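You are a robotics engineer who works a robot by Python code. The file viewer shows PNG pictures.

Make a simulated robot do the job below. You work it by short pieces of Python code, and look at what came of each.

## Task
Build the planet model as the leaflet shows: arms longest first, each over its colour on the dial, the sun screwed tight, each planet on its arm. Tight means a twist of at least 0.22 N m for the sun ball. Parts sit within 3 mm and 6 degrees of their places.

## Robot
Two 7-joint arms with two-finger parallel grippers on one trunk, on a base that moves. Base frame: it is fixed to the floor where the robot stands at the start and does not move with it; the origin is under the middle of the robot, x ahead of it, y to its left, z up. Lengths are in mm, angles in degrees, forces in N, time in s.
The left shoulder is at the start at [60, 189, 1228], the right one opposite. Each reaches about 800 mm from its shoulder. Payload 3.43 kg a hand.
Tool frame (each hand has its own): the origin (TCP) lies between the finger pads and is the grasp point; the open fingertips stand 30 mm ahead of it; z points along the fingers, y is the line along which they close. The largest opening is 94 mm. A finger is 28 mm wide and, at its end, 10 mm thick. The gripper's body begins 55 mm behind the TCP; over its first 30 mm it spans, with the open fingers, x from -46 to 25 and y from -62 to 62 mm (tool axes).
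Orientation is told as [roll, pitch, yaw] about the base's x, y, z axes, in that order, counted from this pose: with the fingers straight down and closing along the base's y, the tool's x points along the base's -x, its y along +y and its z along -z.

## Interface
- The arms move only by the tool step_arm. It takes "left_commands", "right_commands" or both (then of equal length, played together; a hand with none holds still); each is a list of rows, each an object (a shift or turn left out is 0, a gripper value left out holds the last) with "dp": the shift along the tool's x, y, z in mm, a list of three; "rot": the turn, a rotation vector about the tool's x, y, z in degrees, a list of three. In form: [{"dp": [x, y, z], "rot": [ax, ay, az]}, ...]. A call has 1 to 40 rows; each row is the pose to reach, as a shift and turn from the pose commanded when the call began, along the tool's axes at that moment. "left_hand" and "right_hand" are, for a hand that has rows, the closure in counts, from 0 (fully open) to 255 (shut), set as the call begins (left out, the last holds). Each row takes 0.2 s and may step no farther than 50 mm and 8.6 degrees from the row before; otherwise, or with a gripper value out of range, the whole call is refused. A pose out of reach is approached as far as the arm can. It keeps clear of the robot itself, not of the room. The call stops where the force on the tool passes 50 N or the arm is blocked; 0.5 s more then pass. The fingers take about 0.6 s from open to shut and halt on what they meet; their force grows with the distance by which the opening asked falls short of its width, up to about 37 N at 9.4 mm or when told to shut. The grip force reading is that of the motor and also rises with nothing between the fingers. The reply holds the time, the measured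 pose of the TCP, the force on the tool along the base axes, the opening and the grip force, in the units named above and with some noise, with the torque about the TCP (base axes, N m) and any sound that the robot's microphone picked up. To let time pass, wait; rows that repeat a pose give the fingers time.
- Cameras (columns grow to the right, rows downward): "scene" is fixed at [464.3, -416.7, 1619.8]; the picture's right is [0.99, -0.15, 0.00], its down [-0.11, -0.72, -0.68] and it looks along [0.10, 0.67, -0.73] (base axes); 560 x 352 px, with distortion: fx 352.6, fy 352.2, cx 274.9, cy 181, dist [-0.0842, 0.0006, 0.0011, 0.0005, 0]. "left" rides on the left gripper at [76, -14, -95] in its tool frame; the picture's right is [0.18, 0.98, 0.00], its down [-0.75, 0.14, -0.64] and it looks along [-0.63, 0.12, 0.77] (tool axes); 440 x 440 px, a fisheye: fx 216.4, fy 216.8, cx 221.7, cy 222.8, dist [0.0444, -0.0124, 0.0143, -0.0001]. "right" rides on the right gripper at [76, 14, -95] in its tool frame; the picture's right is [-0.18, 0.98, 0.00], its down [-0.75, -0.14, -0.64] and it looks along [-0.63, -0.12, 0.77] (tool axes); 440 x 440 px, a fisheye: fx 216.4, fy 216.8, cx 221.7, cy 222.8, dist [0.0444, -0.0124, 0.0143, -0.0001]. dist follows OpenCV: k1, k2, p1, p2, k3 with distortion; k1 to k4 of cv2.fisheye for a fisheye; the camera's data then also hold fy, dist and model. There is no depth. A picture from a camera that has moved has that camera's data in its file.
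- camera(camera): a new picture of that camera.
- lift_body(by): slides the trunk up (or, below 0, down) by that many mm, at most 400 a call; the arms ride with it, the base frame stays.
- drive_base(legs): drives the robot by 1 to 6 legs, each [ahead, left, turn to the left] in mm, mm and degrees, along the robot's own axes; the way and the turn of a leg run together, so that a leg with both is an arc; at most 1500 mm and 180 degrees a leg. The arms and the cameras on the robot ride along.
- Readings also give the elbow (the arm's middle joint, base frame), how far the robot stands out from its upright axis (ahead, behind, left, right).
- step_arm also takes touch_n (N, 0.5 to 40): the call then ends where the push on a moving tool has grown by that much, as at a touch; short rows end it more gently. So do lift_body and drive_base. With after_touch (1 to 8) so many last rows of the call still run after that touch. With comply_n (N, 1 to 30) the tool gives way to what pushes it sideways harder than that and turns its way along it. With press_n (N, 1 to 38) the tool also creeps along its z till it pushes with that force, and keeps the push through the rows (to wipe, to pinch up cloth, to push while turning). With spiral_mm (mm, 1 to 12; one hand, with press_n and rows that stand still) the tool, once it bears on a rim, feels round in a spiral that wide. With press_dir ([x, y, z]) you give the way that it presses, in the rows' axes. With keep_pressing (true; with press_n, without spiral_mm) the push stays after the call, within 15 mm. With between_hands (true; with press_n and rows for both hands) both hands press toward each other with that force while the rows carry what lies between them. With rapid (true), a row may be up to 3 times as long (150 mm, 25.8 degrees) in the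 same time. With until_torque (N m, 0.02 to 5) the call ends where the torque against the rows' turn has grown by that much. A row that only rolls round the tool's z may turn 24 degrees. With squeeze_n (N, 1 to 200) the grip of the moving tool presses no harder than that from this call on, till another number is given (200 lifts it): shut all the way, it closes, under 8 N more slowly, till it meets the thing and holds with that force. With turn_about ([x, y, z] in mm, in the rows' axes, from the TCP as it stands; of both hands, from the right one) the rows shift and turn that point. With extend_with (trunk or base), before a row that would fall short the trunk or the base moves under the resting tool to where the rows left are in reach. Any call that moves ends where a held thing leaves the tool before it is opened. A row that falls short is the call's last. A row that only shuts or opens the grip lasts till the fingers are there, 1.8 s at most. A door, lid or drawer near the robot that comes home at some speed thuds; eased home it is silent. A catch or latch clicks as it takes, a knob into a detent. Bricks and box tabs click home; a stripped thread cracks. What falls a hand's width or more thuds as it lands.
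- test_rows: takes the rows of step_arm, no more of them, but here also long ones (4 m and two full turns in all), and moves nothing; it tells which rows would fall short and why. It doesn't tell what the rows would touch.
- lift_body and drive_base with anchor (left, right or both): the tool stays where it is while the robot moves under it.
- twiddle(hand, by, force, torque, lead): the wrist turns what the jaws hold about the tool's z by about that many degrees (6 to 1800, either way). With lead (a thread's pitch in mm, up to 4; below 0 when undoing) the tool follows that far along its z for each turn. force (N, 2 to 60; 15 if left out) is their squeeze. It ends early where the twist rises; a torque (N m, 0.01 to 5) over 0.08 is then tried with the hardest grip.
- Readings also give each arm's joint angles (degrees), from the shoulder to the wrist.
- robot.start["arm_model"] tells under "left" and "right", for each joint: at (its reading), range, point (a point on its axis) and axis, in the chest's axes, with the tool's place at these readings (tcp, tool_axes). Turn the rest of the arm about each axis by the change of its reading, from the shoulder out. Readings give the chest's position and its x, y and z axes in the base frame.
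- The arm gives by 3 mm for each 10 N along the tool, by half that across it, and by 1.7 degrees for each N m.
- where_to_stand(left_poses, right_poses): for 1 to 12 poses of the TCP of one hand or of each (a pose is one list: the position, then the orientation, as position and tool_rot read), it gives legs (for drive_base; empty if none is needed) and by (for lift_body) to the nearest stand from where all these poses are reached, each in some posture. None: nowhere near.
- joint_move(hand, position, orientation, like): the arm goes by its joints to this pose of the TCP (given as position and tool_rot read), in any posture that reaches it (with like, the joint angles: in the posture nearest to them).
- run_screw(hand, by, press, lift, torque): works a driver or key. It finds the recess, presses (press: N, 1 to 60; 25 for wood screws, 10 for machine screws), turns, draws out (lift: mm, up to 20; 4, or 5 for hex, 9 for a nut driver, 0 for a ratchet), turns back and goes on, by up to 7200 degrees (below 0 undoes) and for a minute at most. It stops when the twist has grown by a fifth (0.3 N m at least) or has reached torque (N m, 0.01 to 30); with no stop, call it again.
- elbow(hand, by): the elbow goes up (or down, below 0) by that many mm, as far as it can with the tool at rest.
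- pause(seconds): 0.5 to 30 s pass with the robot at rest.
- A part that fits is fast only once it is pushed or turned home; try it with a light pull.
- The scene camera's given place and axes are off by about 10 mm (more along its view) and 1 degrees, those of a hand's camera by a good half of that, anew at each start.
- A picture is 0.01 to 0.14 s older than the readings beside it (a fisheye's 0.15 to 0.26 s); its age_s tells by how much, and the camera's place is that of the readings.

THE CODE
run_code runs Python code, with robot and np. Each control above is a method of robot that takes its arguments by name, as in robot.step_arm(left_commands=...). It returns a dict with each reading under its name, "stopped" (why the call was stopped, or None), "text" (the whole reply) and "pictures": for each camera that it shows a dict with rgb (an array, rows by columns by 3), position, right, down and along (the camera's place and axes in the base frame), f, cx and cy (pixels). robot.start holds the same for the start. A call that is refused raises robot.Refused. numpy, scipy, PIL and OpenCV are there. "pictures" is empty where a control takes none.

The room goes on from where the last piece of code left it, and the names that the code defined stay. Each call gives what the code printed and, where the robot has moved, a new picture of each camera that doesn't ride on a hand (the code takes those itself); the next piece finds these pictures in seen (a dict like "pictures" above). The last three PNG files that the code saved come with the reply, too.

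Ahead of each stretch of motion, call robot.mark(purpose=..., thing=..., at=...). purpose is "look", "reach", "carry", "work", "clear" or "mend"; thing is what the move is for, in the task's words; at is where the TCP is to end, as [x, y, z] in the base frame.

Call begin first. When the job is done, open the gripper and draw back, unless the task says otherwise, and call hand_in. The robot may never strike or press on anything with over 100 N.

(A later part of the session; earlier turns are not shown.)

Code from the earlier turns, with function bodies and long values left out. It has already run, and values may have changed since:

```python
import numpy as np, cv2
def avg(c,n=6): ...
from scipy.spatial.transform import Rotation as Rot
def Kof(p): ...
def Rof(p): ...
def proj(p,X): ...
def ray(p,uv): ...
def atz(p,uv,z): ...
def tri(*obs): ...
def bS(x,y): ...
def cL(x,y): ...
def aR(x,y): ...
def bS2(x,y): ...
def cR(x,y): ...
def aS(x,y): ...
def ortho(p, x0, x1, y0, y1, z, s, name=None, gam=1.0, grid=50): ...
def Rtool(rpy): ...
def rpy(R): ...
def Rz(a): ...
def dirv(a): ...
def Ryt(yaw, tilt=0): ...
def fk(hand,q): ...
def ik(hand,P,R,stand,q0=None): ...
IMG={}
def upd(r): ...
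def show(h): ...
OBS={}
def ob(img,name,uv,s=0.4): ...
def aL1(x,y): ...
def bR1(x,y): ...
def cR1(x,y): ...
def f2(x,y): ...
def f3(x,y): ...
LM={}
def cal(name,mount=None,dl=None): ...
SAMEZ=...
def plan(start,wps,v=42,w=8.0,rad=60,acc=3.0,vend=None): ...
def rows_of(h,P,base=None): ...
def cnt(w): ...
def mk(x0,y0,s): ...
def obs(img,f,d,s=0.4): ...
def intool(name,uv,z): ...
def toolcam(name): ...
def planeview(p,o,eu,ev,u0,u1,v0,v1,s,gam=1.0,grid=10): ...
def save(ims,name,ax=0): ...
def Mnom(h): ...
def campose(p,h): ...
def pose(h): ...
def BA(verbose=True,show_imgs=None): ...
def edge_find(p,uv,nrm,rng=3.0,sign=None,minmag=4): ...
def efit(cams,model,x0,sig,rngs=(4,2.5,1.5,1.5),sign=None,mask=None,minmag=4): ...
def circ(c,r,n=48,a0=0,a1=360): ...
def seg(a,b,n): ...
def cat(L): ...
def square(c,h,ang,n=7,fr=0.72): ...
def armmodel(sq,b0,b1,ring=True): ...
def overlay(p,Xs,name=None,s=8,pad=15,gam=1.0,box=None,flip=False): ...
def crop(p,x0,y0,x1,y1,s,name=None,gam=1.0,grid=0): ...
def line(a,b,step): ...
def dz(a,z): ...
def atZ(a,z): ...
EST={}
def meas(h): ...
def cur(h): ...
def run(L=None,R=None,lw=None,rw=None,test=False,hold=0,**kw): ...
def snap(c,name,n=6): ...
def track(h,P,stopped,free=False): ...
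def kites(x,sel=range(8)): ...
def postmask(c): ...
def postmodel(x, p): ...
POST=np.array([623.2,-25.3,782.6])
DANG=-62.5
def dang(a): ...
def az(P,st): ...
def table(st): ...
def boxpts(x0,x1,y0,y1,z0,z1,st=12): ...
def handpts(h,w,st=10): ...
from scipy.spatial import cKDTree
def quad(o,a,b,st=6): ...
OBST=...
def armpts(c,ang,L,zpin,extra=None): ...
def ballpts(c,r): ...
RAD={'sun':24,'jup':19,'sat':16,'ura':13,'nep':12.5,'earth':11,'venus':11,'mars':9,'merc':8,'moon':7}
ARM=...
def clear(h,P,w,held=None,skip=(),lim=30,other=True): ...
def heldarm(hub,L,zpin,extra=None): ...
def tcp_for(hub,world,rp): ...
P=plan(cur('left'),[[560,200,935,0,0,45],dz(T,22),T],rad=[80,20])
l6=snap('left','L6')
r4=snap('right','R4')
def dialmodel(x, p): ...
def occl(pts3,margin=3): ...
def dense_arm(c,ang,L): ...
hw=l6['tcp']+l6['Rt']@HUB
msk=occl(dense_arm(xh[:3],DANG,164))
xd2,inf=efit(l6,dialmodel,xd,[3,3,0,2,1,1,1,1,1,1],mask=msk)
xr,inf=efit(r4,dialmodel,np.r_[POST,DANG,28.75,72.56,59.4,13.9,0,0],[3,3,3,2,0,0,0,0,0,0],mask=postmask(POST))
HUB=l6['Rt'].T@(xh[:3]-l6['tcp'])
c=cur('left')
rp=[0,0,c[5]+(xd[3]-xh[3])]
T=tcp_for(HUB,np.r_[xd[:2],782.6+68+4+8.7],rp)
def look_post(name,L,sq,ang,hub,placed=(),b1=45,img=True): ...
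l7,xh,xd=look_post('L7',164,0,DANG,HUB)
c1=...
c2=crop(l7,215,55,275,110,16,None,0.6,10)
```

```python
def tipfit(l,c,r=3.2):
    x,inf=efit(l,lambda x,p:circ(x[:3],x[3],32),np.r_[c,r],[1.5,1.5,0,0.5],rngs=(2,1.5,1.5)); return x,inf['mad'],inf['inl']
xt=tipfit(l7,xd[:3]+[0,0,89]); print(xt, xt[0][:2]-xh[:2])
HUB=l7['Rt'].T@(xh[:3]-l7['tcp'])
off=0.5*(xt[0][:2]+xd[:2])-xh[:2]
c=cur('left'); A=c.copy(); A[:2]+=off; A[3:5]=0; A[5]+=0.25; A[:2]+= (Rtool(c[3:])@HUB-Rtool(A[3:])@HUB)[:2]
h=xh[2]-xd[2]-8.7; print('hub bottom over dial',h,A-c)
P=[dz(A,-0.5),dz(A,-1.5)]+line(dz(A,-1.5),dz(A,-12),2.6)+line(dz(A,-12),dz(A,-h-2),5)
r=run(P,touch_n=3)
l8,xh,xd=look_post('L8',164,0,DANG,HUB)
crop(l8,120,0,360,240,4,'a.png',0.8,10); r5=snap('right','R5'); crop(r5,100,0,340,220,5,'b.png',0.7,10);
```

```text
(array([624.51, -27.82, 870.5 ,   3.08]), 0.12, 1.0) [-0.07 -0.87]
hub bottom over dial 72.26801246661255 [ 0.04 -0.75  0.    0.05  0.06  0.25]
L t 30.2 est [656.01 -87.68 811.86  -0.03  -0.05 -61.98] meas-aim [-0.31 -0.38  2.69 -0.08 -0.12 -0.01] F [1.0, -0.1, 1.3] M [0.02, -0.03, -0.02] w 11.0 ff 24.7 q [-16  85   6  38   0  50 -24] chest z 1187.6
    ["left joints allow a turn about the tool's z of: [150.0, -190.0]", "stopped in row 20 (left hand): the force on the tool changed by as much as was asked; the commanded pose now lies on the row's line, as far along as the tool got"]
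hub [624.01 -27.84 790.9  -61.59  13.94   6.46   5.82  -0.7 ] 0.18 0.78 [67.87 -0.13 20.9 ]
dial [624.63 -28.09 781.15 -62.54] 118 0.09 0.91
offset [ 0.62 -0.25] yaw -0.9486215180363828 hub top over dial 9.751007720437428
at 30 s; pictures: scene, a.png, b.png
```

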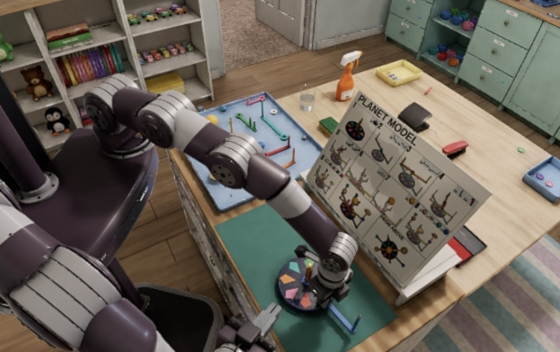

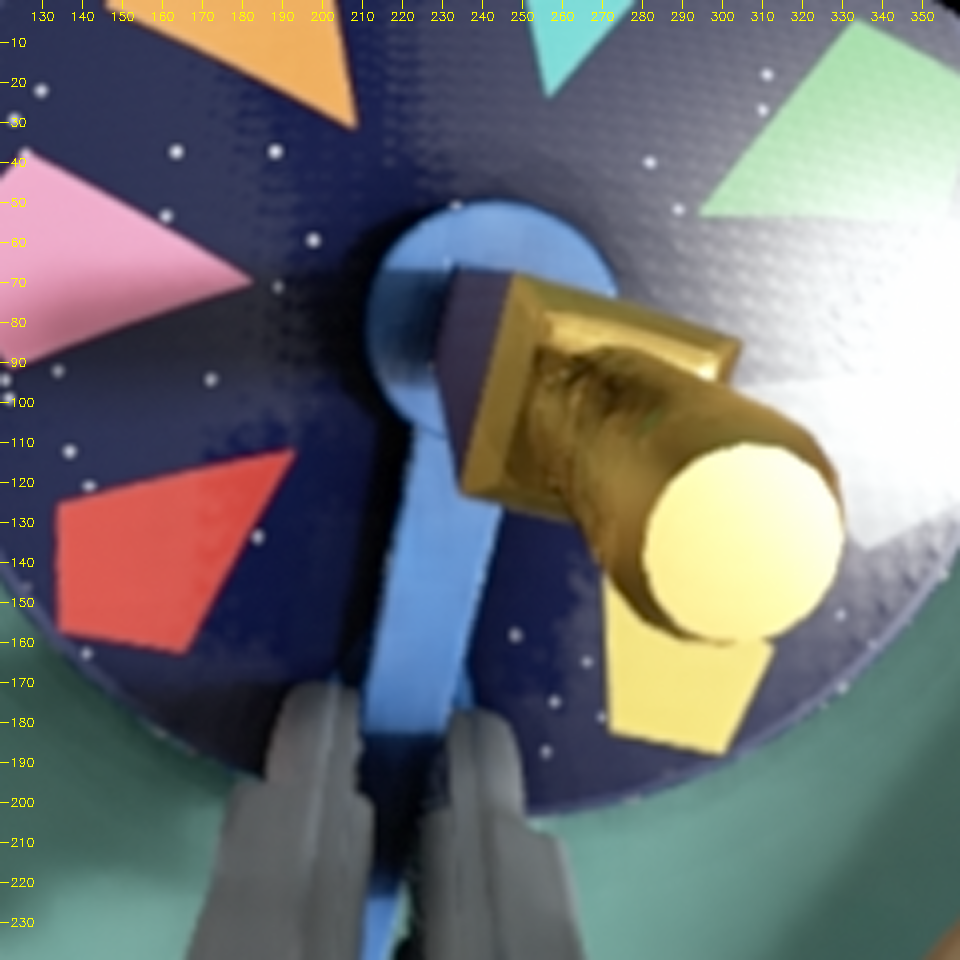

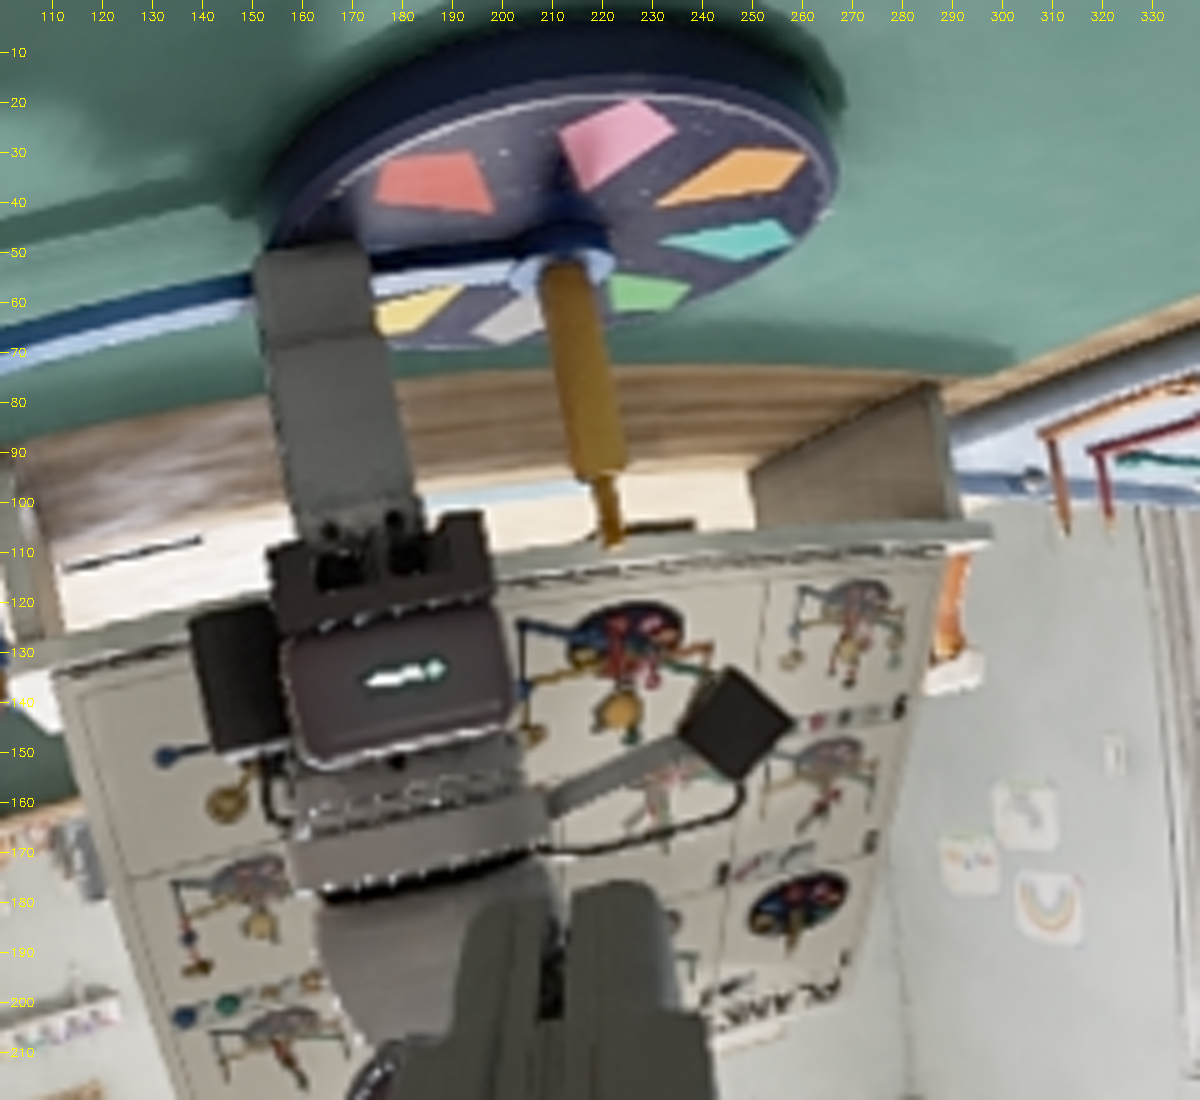

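```python
def handmask(p):
    if p['cam']=='scene': return None
    if 'hm' in p: return p['hm']
    w=p['w']; a=w/2; im=np.zeros((440,440),np.uint8)
    for B in [boxpts(-14,14,a-.5,a+10.5,0,30,2),boxpts(-14,14,-a-10.5,-a+.5,0,30,2),boxpts(-15,15,a-1,a+17,-55,1,2),boxpts(-15,15,-a-17,-a+1,-55,1,2)]:
        uv=proj(p,B@p['Rt'].T+p['tcp']); cv2.fillConvexPoly(im,cv2.convexHull(uv.round().astype(np.int32)),1)
    s=p['cam']=='left'; poly=np.array([[0,300],[55,266],[140,285],[220,296],[300,300],[368,300],[440,330],[440,440],[0,440]])
    if not s: poly=poly*[-1,1]+[424,3]; poly[0]=[440,300]; poly[-1]=[440,440]; poly[-2]=[0,440]; poly[-3]=[0,330]
    cv2.fillPoly(im,[poly.astype(np.int32)],1)
    yy,xx=np.mgrid[:440,:440]; im[np.hypot(xx-221.7,yy-222.8)>255]=1
    im=cv2.dilate(im,np.ones((5,5),np.uint8)); p['hm']=im; return im
def vis(p,X,uv):
    m=handmask(p); H,W=p['rgb'].shape[:2]; ok=(uv[:,0]>3)&(uv[:,0]<W-4)&(uv[:,1]>3)&(uv[:,1]<H-4)
    if m is None: return ok
    i=np.clip(uv.round().astype(int),0,439); return ok&(m[i[:,1],i[:,0]]==0)
def ballmodel(x,p,n=48):
    c=x[:3]; v=c-p['position']; D_=np.linalg.norm(v); v=v/D_; e1=np.cross(v,p['right']); e1/=np.linalg.norm(e1); e2=np.cross(v,e1)
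    a=np.linspace(0,2*np.pi,n,endpoint=False)[:,None]; u=np.cos(a)*e1+np.sin(a)*e2; r=x[3]
    return c-v*r*r/D_+r*np.sqrt(1-(r/D_)**2)*u,-np.sin(a)*e1+np.cos(a)*e2
def ballfit(p,c,r,mask=vis,rs=0.08,rngs=(3,2,1.5)):
    c=np.array(c,float); v=c-p['position']; v/=np.linalg.norm(v); e1=np.cross(v,p['right']); e1/=np.linalg.norm(e1); e2=np.cross(v,e1)
    x,inf=efit(p,lambda x,p:ballmodel(np.r_[c+x[0]*e1+x[1]*e2,x[2]],p),[0,0,r],[3,3,rs*r],rngs=rngs,mask=mask)
    return c+x[0]*e1+x[1]*e2,x[2],inf
INTRAY=set(['teal','yel','or','red','green','pink','grey'])|set(RAD)
RADOBS={}
def auto_obs(name,skip=(),extra_occ=None,verbose=True):
    p=cal(name); out=[]
    mask=vis if extra_occ is None else (lambda p,X,uv:vis(p,X,uv)&occl(extra_occ)(p,X,uv))
    for k in sorted(INTRAY):
        if k in skip: continue
        key=k+'hub' if k in ARM else k; c=LM[key]
        if (c-p['position'])@p['along']<20: continue
        try:
            if k in ARM:
                mdl=lambda x,p:square(x[:3],x[4],x[3]+ARM[k][2],9); X=mdl(np.r_[c,dang(k),6.1],p)[0]
                if mask(p,X,proj(p,X)).mean()<0.95 or np.ptp(proj(p,X),axis=0).min()<6: continue
                x,inf=efit(p,mdl,np.r_[c,dang(k),6.1],[3,3,0,1,.3],rngs=(2.5,1.5,1.2),mask=mask); cc=x[:3]
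            else:
                if k=='sat':
                    mdl=lambda x,p:circ(x[:3],x[3],48); X=mdl(np.r_[c,28.5],p)[0]
                    if mask(p,X,proj(p,X)).mean()<0.8 or ray(p,proj(p,c)[0])[2]>-0.6: continue
                    x,inf=efit(p,mdl,np.r_[c,28.5],[3,3,0,1],mask=mask); cc=x[:3]; r=x[3]
                else:
                    X=ballmodel(np.r_[c,RAD[k]],p)[0]
                    if mask(p,X,proj(p,X)).mean()<0.85: continue
                    cc,r,inf=ballfit(p,c,RAD[k],mask)
            if inf['inl']<0.75: out.append('%s(rej %.2f)'%(k,inf['inl'])); continue
            if k not in ARM: RADOBS.setdefault(k,{})[name]=round(float(r),2)
            ob(name,key,proj(p,cc)[0],0.25 if k in ARM else 0.3); out.append('%s %.1f'%(k,np.linalg.norm(proj(p,cc)-proj(p,c))))
        except Exception as e: out.append(k+' err')
    if verbose: print(name,out)
DK=[('bl',0),('ye',1),('gy',2),('gr',3),('tl',4),('or',5),('pk',6),('rd',7)]
def dial_obs(name,occ=None,s=0.3):
    p=cal(name); m0=postmask(POST); mask=lambda p,X,uv:vis(p,X,uv)&m0(p,X,uv)&(True if occ is None else occl(occ)(p,X,uv))
    x,inf=efit(p,dialmodel,np.r_[POST,DANG,28.5,72.55,59.2,13.9,0,0],[3,3,2,1,0.3,0.3,0.3,0.3,0.3,0.3],mask=mask,rngs=(4,2.5,1.5,1.5))
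    Q=Rot.from_rotvec(np.radians([x[8],x[9],0])).as_matrix()
    for nm,k in DK:
        for suf in('_o','_i'): OBS.pop((name,nm+suf),None)
        X=x[:3]+Q@(55*dirv(x[3]+45*k)); uv=proj(p,X)
        if vis(p,X[None],uv)[0]: ob(name,'K%d'%k,uv[0],s)
    print(name,x[:4],inf['n'],inf['mad'],inf['inl'])
PRI=(0.8,0.08)
for n in('L1','L2','L3','L5'): auto_obs(n)
for n in('R0','R1','R2','S0'): dial_obs(n)
for n,zz in(('L6',889.07),('L7',862.47)): dial_obs(n,dense_arm(IMG[n]['tcp']+IMG[n]['Rt']@HUB,DANG,164))
SAMEZ[1]=['K%d'%k for k in range(8)]
obs('L5',f3,{'mat1':(1203,266),'washer':(209,790),'peg6':(948,368),'peg5':(904,478)},0.6); obs('L6',mk(100,0,5),{'mat3':(912,1213)},0.7)
ob('L7','top',proj(l7,xt[0][:3])[0],0.3)
LOOSE={'L0':(1.5,0.2),'R0':(1.5,0.2)}
import time; t0=time.time(); SD=BA(); print(time.time()-t0)
print(RADOBS); print(np.mean([LM['K%d'%k] for k in range(8)],0),LM['top'],LM['tealhub'],dang('teal'))
```

```text
L1 ['earth(rej 0.73)', 'green 0.3', 'grey 0.2', 'jup 0.6', 'mars 0.0', 'merc 0.1', 'moon 0.6', 'nep 0.1', 'sat 0.4', 'sun 0.1', 'ura 0.4', 'venus 0.3', 'yel 0.3']
L2 ['mars 0.2', 'nep 0.3', 'or 0.4', 'red 0.3', 'teal 0.4']
L3 ['or 2.1', 'red 1.8']
L5 ['merc 0.5', 'nep 1.3', 'or 1.8', 'red 1.3', 'sat 1.4', 'teal 1.0']
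R0 [623.76 -25.71 782.13 -62.57] 173 0.09 1.0
R1 [623.69 -25.4  782.31 -62.54] 109 0.08 1.0
R2 [622.91 -25.65 782.8  -62.55] 182 0.06 1.0
S0 [623.2  -25.47 782.93 -62.51] 174 0.08 0.98
L6 [624.59 -26.89 782.49 -62.5 ] 166 0.08 0.99
L7 [624.24 -27.8  781.46 -62.33] 165 0.08 0.99
cost 47.6
left [ 3.03 -4.   10.93 -0.52  0.33 -0.66] sd [0.36 0.85 0.97 0.1  0.1  0.1 ]
right [ 4.59 -5.37 10.91 -0.28 -0.18  0.15] sd [0.93 1.35 0.84 0.11 0.11 0.09]
scene [  6.33   4.09 -15.4   -0.34   0.86   0.54] sd [3.09 3.12 2.64 0.15 0.15 0.14]
L0 [ 1.69  0.    0.24 -0.03 -0.05  0.08] rms 0.36 []
L1 [ 0.24  0.43  0.32  0.01 -0.02  0.02] rms 0.26 []
L2 [ 0.83 -0.2  -0.77 -0.03  0.   -0.02] rms 0.23 []
L3 [-0.78 -0.19  0.02  0.    0.    0.02] rms 0.08 []
L5 [-0.69 -0.28  0.04 -0.    0.01  0.  ] rms 0.16 []
L6 [-0.28 -0.4  -0.35 -0.01  0.01  0.03] rms 0.19 []
L7 [-0.    0.39  0.35  0.02 -0.   -0.05] rms 0.08 []
R0 [ 0.25  0.24 -0.21 -0.03 -0.01  0.09] rms 0.34 [('mat3', 1.2)]
R1 [-0.05  0.06  0.27  0.01  0.    0.01] rms 0.33 []
R2 [ 0.15  0.18 -0.05  0.03  0.02 -0.01] rms 0.37 [('bluepin', 1.1)]
S0  rms 0.37 [('pinkpin', 1.4)]
10.95425796508789
{'jup': {'L1': 20.44}, 'mars': {'L1': 10.06, 'L2': 9.88}, 'merc': {'L1': 9.62, 'L5': 9.4}, 'moon': {'L1': 7.41}, 'nep': {'L1': 14.45, 'L2': 14.32, 'L5': 14.39}, 'sat': {'L1': 29.83, 'L5': 29.93}, 'sun': {'L1': 25.51}, 'ura': {'L1': 14.21}, 'venus': {'L1': 11.61}}
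[624.14 -27.06 783.2 ] [624.31 -27.12 872.69] [670.84 561.4  775.65] 115.01608307040804
at 30 s; pictures: none, as the robot has not moved
```

```python
RAD.update(sun=25.4,jup=20.3,mars=10,merc=9.5,moon=7.4,nep=14.3,ura=14.2,venus=11.6,earth=12,sat=17)
POST=np.array([624.2,-27.1,782.8]); TH=8.6
ORDER=['blue','teal','yel','or','red','green','pink','grey']
def placed_hub(a): return POST+[0,0,TH*(ORDER.index(a)+1)]
def placed_ang(a): return DANG+45*ARM[a][1]
ZPIN=POST[2]+TH+88
def set_placed(a):
    c=placed_hub(a); OBST['arm_'+a]=armpts(c,placed_ang(a),ARM[a][0],ZPIN-c[2],111 if a=='green' else None); INTRAY.discard(a); PLACED.append(a)
PLACED=[]
def placed_dense(): return [dense_arm(placed_hub(a),placed_ang(a),111 if a=='green' else ARM[a][0]) for a in PLACED]+[OBST['arm_'+a] for a in PLACED]
set_placed('blue')
for b in RAD: OBST[b]=ballpts(LM[b],RAD[b])
OBST['sat']=np.vstack([OBST['sat'],circ(LM['sat'],30,40)[0]])
def grasp_pose(a,along,z=798.0): g=LM[a+'hub']+along*dirv(dang(a)); return np.array([g[0],g[1],z,0,0,dang(a)])
G=grasp_pose('teal',58); c=cur('left')
P=plan(c,[atZ(c,925),[560,230,950,0,0,30],atZ(G,915),G],rad=[35,150,55])
clear('left',P,28); run([c]+P,test=True); print(G)
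```

```text
clearance 30 rows {'post': (25.7, 1), 'arm_teal': (6.7, 30), 'arm_blue': (8.3, 1)}
31 rows every row is in reach
[646.32 613.96 798.     0.     0.   115.02]
at 30 s; pictures: scene
```

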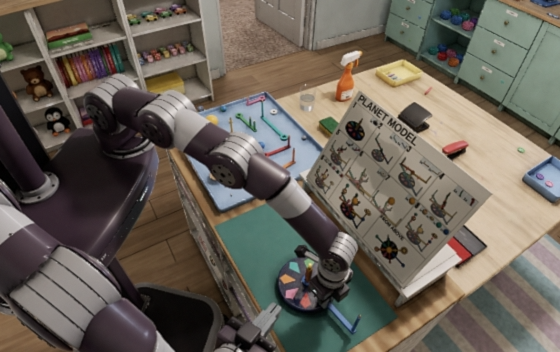

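```python
def leave_and_reach(P,w,thing_left,thing,nclear=6,**kw):
    # one flowing call; the first row only opens the grip
    c=cur('left'); robot.mark(purpose='clear',thing=thing_left,at=[float(v) for v in c[:3]])
    run([c],lw=w)
    robot.mark(purpose='reach',thing=thing,at=[float(v) for v in P[-1][:3]])
    return run(P,**kw)
P=plan(c,[atZ(c,925),[560,230,950,0,0,30],atZ(G,915),atZ(G,802)],rad=[35,150,55])
leave_and_reach(P,28,'blue arm','teal arm')
def look_arm(name,a,b1=None,xy=None):
    l=snap('left',name); c=LM[a+'hub']
    hubx=(l['Rt'].T@(c-l['tcp']))[0]; b1=b1 or max(hubx-22,0)
    x,inf=efit(l,armmodel(ARM[a][2],18,b1),np.r_[c,dang(a),14.14,6.13,5.9,-0.7],[3,3,0,1,.4,.3,.3,0],rngs=(6,3,1.5,1.5),mask=vis)
    print(a,x,inf['n'],inf['mad'],inf['inl'],'in tool',l['Rt'].T@(x[:3]-l['tcp'])); return l,x
l9,x=look_arm('L9','teal'); crop(l9,0,0,440,310,3,'a.png',1.1,20);
```

```text
L t 30.7 est [655.94 -87.74 811.83  -0.05  -0.04 -61.98] meas-aim [-0.26 -0.24 -0.1  -0.06  0.02  0.01] F [-0.8, 0.2, 0.2] M [0.0, -0.01, 0.04] w 27.9 ff 0.0 q [-16  85   6  38   0  50 -24] chest z 1187.6
    ['left_mean force: [-0.21, 0.25, 0.62]', 'right_mean force: [-0.01, 0.06, -0.21]', "left joints allow a turn about the tool's z of: [150.0, -190.0]"]
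L t 37.8 est [647.21 612.85 802.5   -0.01  -0.04 115.  ] meas-aim [ 0.91 -1.15  0.51 -0.01 -0.07 -0.03] F [-0.2, 0.7, -0.2] M [0.03, -0.01, -0.01] w 27.9 ff 0.2 q [63 90  4 33  0 53 74] chest z 1187.9
    ["left joints allow a turn about the tool's z of: [240.0, -90.0]"]
teal [672.37 560.99 775.65 114.14  14.38   6.27   5.86  -0.7 ] 74 0.14 0.93 in tool [57.65 -0.88 26.81]
at 38 s; pictures: scene, a.png
```

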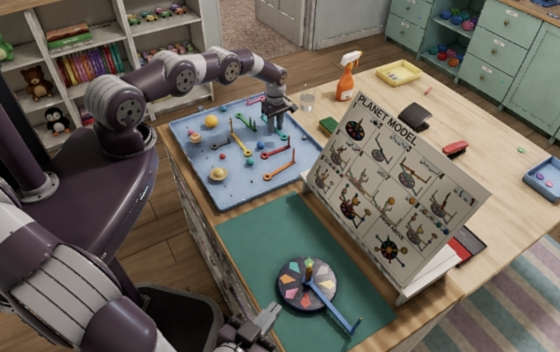

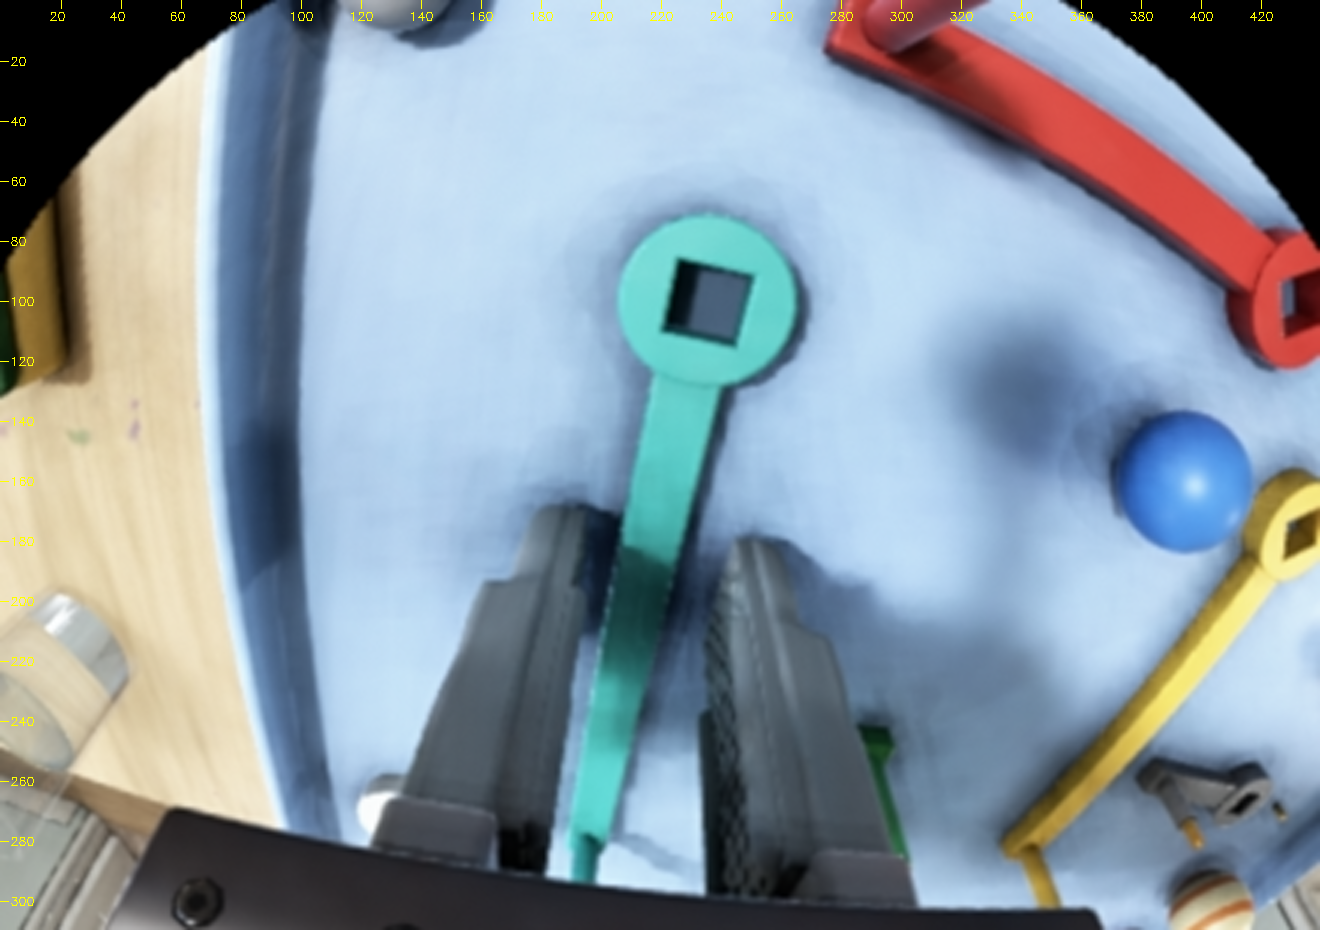

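```python
RH=20.35
def rescale(l,x):
    return l['position']+(x[:3]-l['position'])*RH/(x[4]+x[5])
def grip_arm(a,l,x,name,gap=1.8):
    hw=rescale(l,x); c=cur('left'); t=l['Rt'].T@(hw-l['tcp']); print('scaled hub in tool',t)
    A=c.copy(); A[5]=c[5]+((x[3]-c[5]+180)%360-180); A[3:5]=0; e=dirv(A[5]+90); A[:3]+=e*((hw-c[:3])@e)
    zfl=0.7*hw[2]+0.3*x[2]-TH; A[2]=zfl+30+gap; print('corr',A-c)
    run([A],lw=0,squeeze_n=25,hold=3)
    l2_=snap('left',name); h0=hw-EST['left'][:3]*0
    x2,inf=efit(l2_,armmodel(ARM[a][2],18,max(t[0]-22,0)),np.r_[hw[:2],l2_['tcp'][2]-30-gap+TH,x[3],14.2,6.15,5.9,-0.7],[3,3,0,1,.4,.3,.3,0],rngs=(4,3,1.5,1.5),mask=vis)
    hb=l2_['Rt'].T@(rescale(l2_,x2)-l2_['tcp']); hb0=l2_['Rt'].T@(x2[:3]-l2_['tcp']); print(x2,inf['mad'],inf['inl'],'hub in tool',hb0,'scaled',hb,'yaw off',(x2[3]-EST['left'][5]+180)%360-180)
    return l2_,0.5*(hb+hb0)
l10,HUB=grip_arm('teal',l9,x,'L10')
def carry_plan(a,hub,via,zc=928,rad=[40,150,22],above=7):
    ang=placed_ang(a); c=cur('left'); T=tcp_for(hub,POST+[0,0,89.5+above+TH],[0,0,via[-1]]); 
    mid=np.array([via[0],via[1],T[2]+30,0,0,0.5*(c[5]+T[5])])
    P=plan(c,[atZ(c,T[2]+15),mid,dz(T,24),T],rad=rad)
    clear('left',P,11,heldarm(hub,ARM[a][0],ZPIN-placed_hub(a)[2],111 if a=='green' else None),skip=['arm_'+a]); return P
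P=carry_plan('teal',HUB,[570,250,117.5]); run(P,test=True)
```

```text
scaled hub in tool [57.87 -1.02 25.16]
corr [ 1.73  0.78 -2.5   0.01  0.04 -0.86]
L t 39.2 est [648.66 613.67 800.     0.04  -0.03 114.07] meas-aim [-0.57  0.09  0.01  0.15 -0.08 -0.21] F [-0.3, 0.1, 0.2] M [-0.03, 0.01, -0.02] w 11.0 ff 25.4 q [63 92  3 31  0 54 74] chest z 1187.9
    ['left_mean force: [0.19, 0.17, 0.42]', 'right_mean force: [-0.26, 0.32, 0.1]', "left joints allow a turn about the tool's z of: [240.0, -100.0]"]
[672.45 561.09 776.8  114.01  14.18   6.17   5.79  -0.7 ] 0.13 0.89 hub in tool [57.72 -0.3  23.17] scaled [57.72 -0.3  23.19] yaw off -0.06271492244852084
clearance 21 rows {'post': (13.0, 21)}
21 rows every row is in reach
at 39 s; pictures: scene
```

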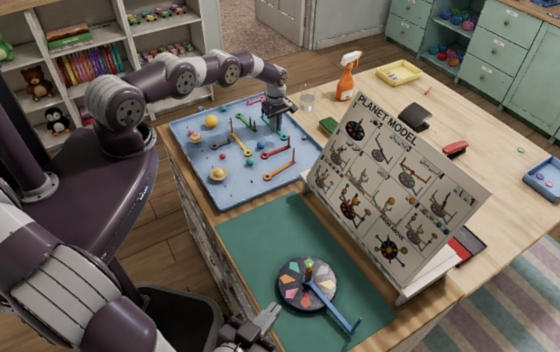

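```python
robot.mark(purpose='carry',thing='teal arm',at=[float(P[-1][0]),float(P[-1][1]),823])
run(P)
def look_post(name,a,hub,b1=None):
    l=snap('left',name); hw=l['tcp']+l['Rt']@hub; ang=EST['left'][5]; L=111 if a=='green' else ARM[a][0]
    xh,inf=efit(l,armmodel(ARM[a][2],18,max(hub[0]-22,0)),np.r_[hw,ang,14.18,6.15,5.9,-0.7],[1,1,0,1,.3,.3,.3,0],rngs=(2.5,1.5,1.5),mask=vis); print('hub',xh,inf['mad'],inf['inl'],'in tool',l['Rt'].T@(xh[:3]-l['tcp']))
    oc=np.vstack([dense_arm(xh[:3],ang,L)]+placed_dense())
    pm=postmask(POST)
    xd,inf=efit(l,dialmodel,np.r_[POST,DANG,28.36,72.54,59.15,13.93,0,0],[3,3,2,2,0,0,0,0,0,0],mask=lambda p,X,uv:occl(oc)(p,X,uv)&vis(p,X,uv)&pm(p,X,uv),rngs=(5,3,1.5,1.5)); print('dial',xd[:4],inf['n'],inf['mad'],inf['inl'])
    dy=(xd[3]-xh[3]+22.5)%45-22.5; print('offset',xd[:2]-xh[:2],'yaw',round(dy,2),'hub top over dial',round(xh[2]-xd[2],2))
    ov=np.vstack([square(xd[:3]+[0,0,67],5.85,xd[3],9,1)[0],circ(xd[:3]+[0,0,89.5],3.1,20)[0],square(xh[:3],6.13,xh[3]+ARM[a][2],9,1)[0]])
    u=proj(l,xh[:3])[0].round().astype(int); box=(u[0]-30,max(u[1]-28,0),u[0]+30,u[1]+28)
    save([overlay(l,ov,None,12,8,0.6,box=box),crop(l,*box,12,None,0.6,10)],'a.png',1); crop(l,60,0,400,300,3,'b.png',0.9,20)
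    return l,xh,xd,dy
l,xh,xd,dy=look_post('L11','teal',HUB)
```

```text
L t 44.5 est [596.69  24.95 911.21  -0.05   0.13 117.4 ] meas-aim [-0.63  1.07  0.14 -0.08  0.21 -0.17] F [0.0, -0.1, -0.3] M [0.01, -0.03, 0.02] w 10.9 ff 21.8 q [ -9  41  28  80   0  30 149] chest z 1187.9
    ["left joints allow a turn about the tool's z of: [320.0, -20.0]"]
hub [622.78 -25.62 888.16 116.23  15.03   6.32   5.94  -0.7 ] 0.35 0.71 in tool [56.85  0.13 23.18]
dial [625.19 -28.   783.02 -62.4 ] 147 0.08 0.99
offset [ 2.42 -2.38] yaw 1.37 hub top over dial 105.14
at 45 s; pictures: scene, a.png, b.png
```

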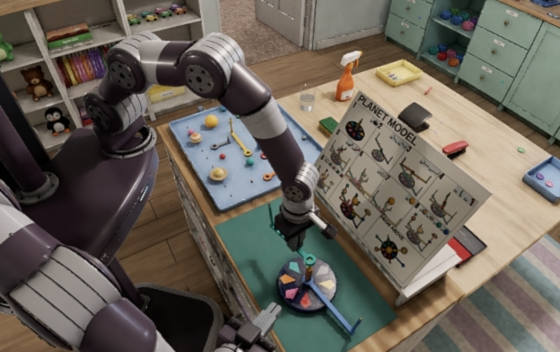

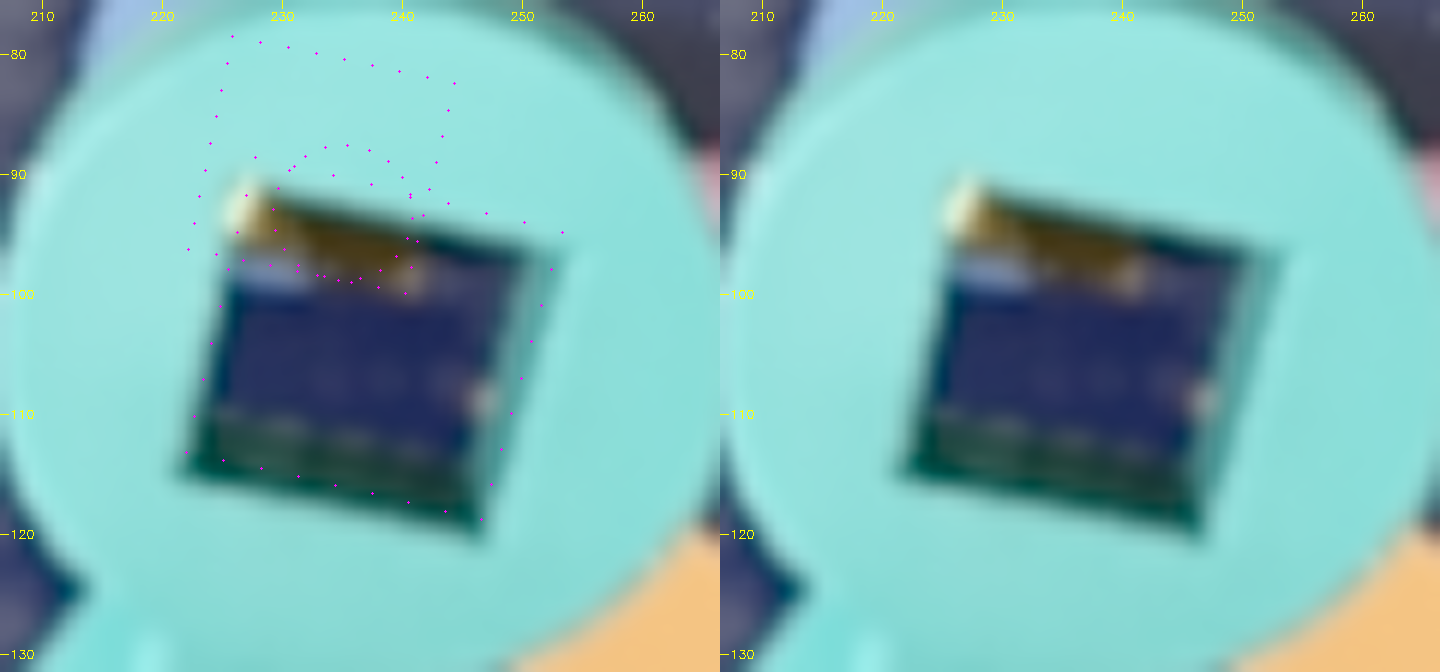

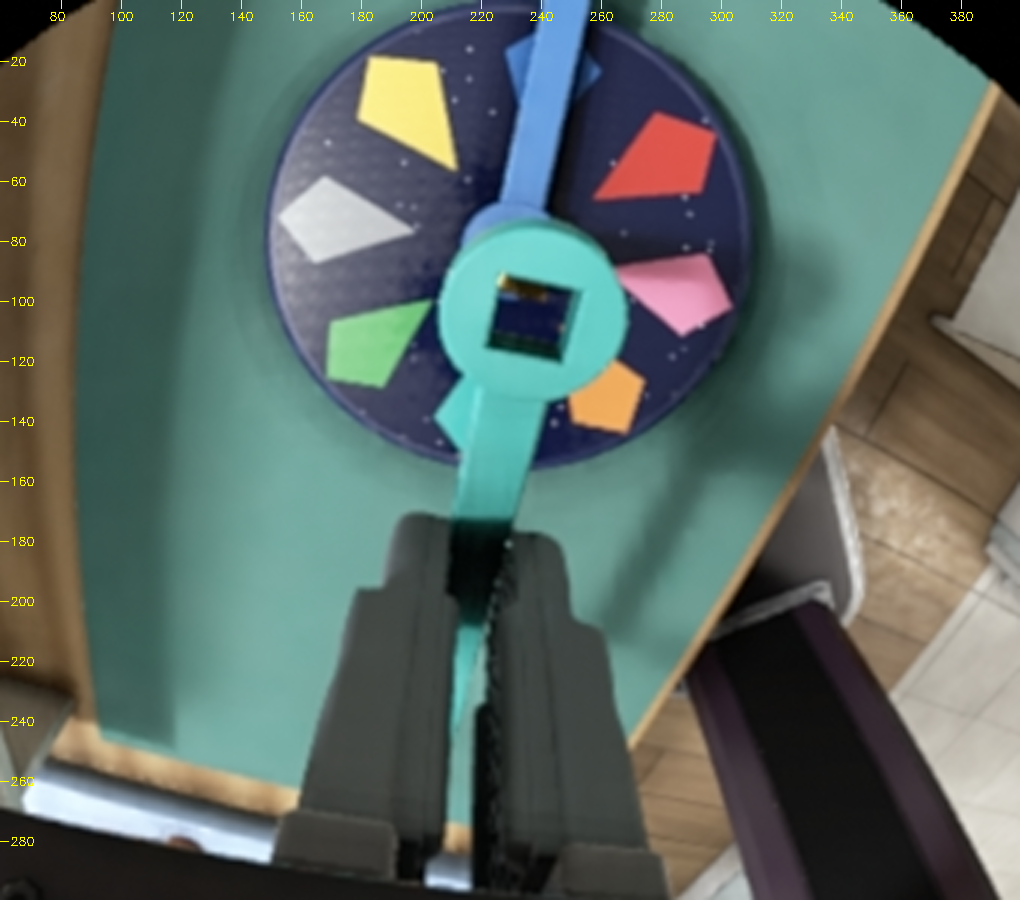

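```python
r6=snap('right','R6'); crop(r6,170,60,380,230,7,'a.png',0.7,10)
crop(l10,150,50,300,260,5,'b.png',0.8,10); crop(l,150,50,300,260,5,'c.png',0.8,10);
```

```text
at 45 s; pictures: a.png, b.png, c.png
```

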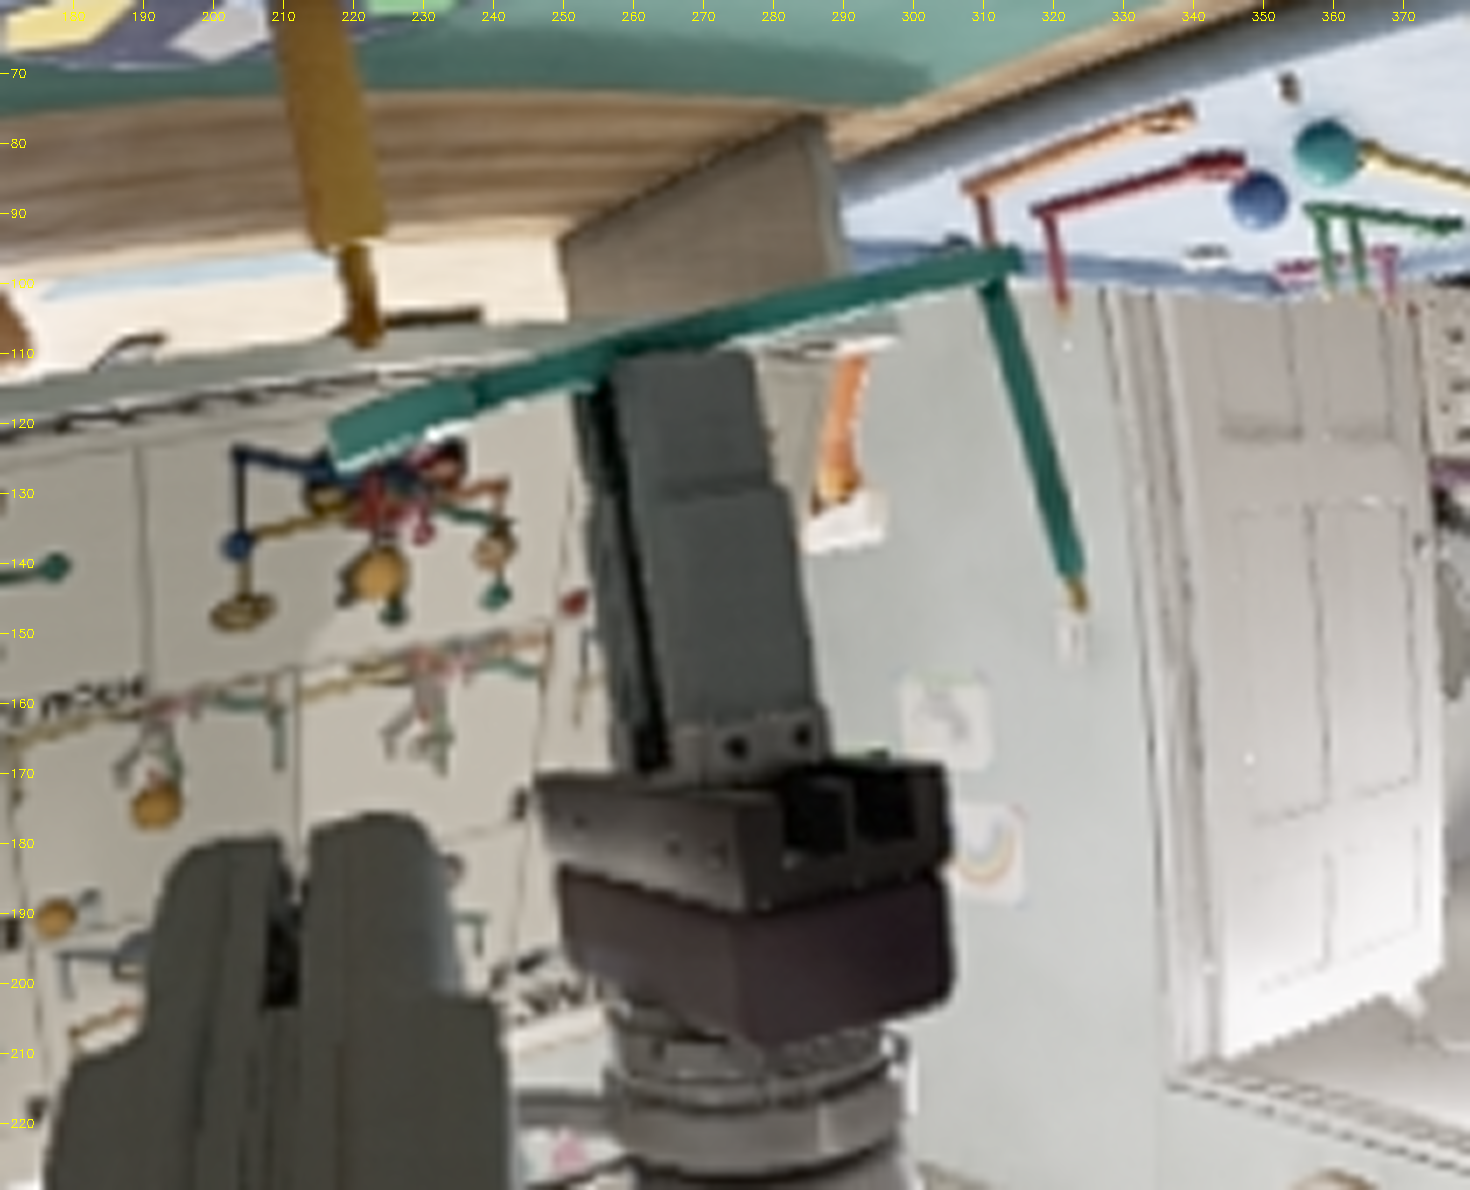

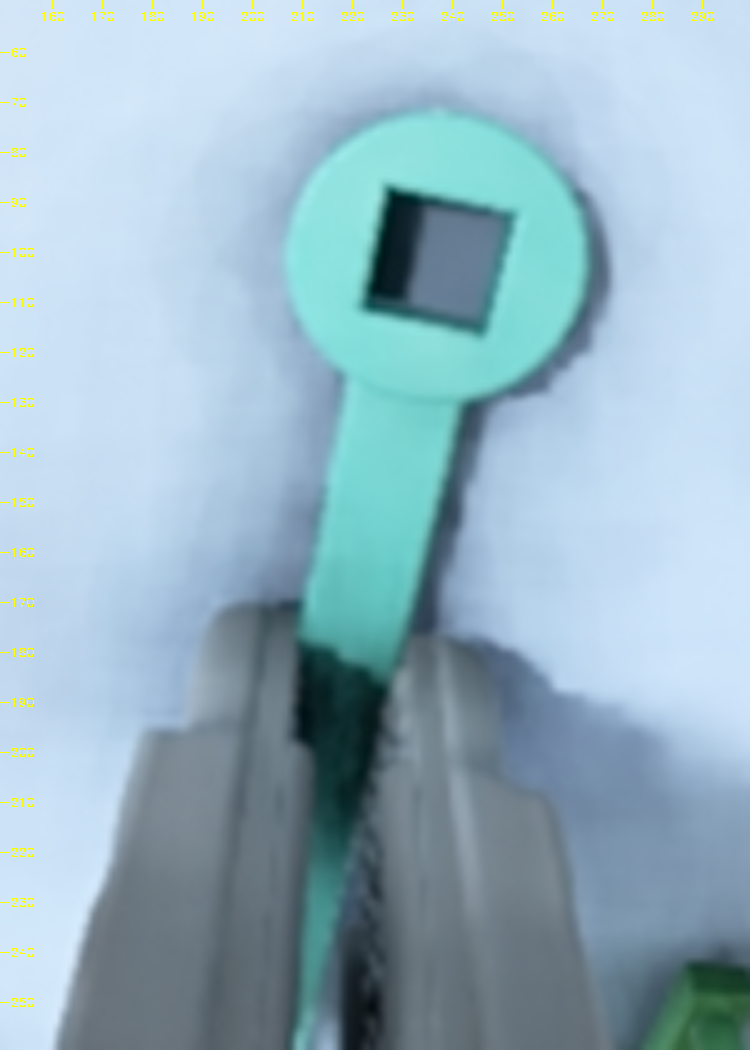

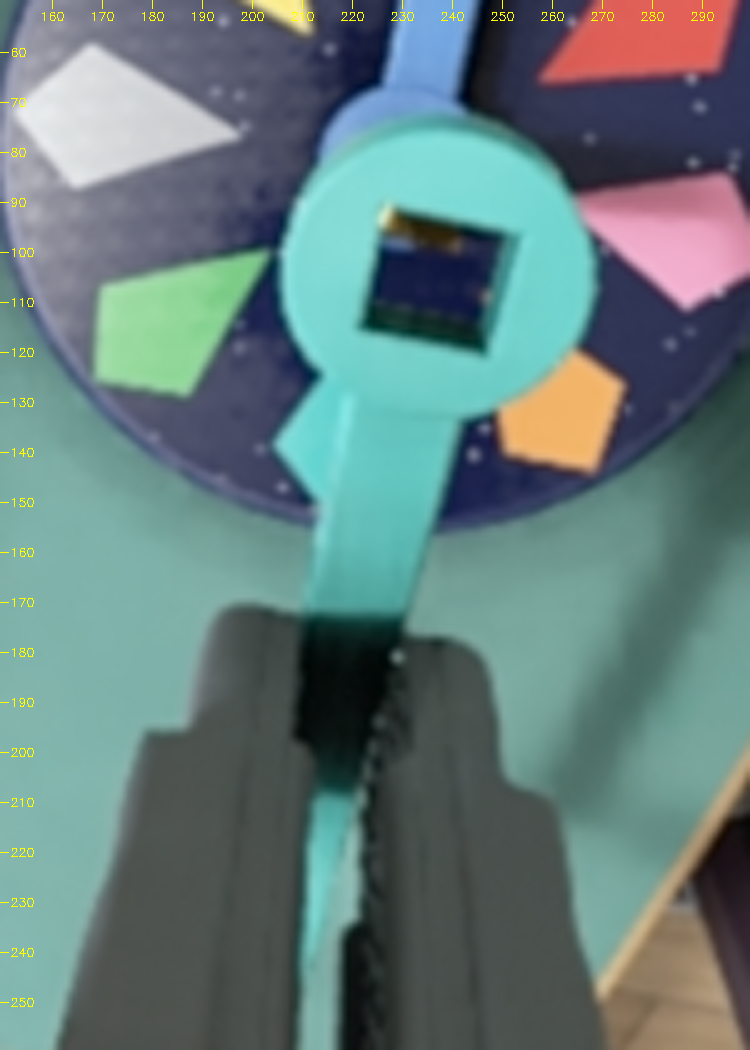

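```python
def align_right(name,xd,occ=None):
    r=cal(name); pm=postmask(POST); oc=np.vstack(placed_dense()+([occ] if occ is not None else []))
    xr,inf=efit(r,dialmodel,np.r_[POST,DANG,28.6,72.56,59.3,13.9,0,0],[3,3,3,2,0,0,0,0,0,0],mask=lambda p,X,uv:pm(p,X,uv)&occl(oc)(p,X,uv)); print('dial R',xr[:4],inf['n'],inf['mad'])
    q=dict(r); q['position']=r['position']+xd[:3]-xr[:3]; q['tcp']=r['tcp']+xd[:3]-xr[:3]; return q
def armframe(x): return Rot.from_euler('xyz',[x[5],x[4],x[3]],degrees=True).as_matrix()  # x along bar, z up; x[4]>0 tip down
def arm6(a,b1):
    L=ARM[a][0]; H=ZPIN-placed_hub(a)[2]
    def m(x,p):
        Q=armframe(x); o=np.zeros(3)
        if p['cam']=='left':
            S=[square(o,6.15+x[6],ARM[a][2]),circ(o,14.2-x[6],20,35,115),circ(o,14.2-x[6],20,245,325)]+[seg([18,s*5.9,-0.7],[b1,s*5.9,-0.7],7) for s in(1,-1)]
        else:
            v=Q.T@(p['position']-x[:3]); sy=np.sign(v[1]); w=v-[L,0,0]; w[2]=0; w/=np.linalg.norm(w); e=np.array([-w[1],w[0],0])
            S=[seg([20,sy*5.7,x[7]],[38,sy*5.7,x[7]],5),seg([80,sy*5.7,x[7]],[L,sy*5.7,x[7]],14)]+[seg(np.array([L,0,10])+s*x[8]*e,np.array([L,0,H-14])+s*x[8]*e,16) for s in(1,-1)]
            an=np.degrees(np.arctan2(v[1],v[0])); S.append(circ([0,0,-TH],14.2,8,an-50,an+50))
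        X,T=cat(S); return X@Q.T+x[:3],T@Q.T
    return m
l=snap('left','L12'); r=align_right('R6',xd); print(np.abs(l['rgb']-IMG['L11']['rgb'])[60:200,200:280].mean())
m=arm6('teal',36); best=None
for t0 in(6,8,10,12):
    x0=np.r_[l['tcp']+l['Rt']@[56.5,0,23.2-0.8*t0],117.3,t0,0,0,-7.5,3.3]
    x,inf=efit([l,r],m,x0,[2,2,4,1,3,1,.2,1,.5],rngs=(4,3,2,1.5,1.5)); print(x,inf['mad'],inf['inl'])
    if best is None or inf['inl']>best[1]: best=(x,inf['inl'])
xa=best[0]; overlay(r,m(xa,r)[0],'a.png',10,12,0.7); overlay(l,m(xa,l)[0],'b.png',10,12,0.8);
```

```text
dial R [625.31 -26.44 784.05 -62.41] 149 0.09
1.1157937
[622.97 -25.19 893.03 117.71   9.59  -1.76  -0.09  -2.05   3.6 ] 0.13 0.93
[622.97 -25.19 893.03 117.71   9.59  -1.76  -0.09  -2.05   3.6 ] 0.13 0.93
[622.97 -25.19 893.04 117.71   9.6   -1.76  -0.09  -2.04   3.6 ] 0.13 0.93
[622.97 -25.18 893.01 117.67   9.89  -1.54  -0.09  -8.68   3.61] 0.12 0.9
at 45 s; pictures: a.png, b.png
```

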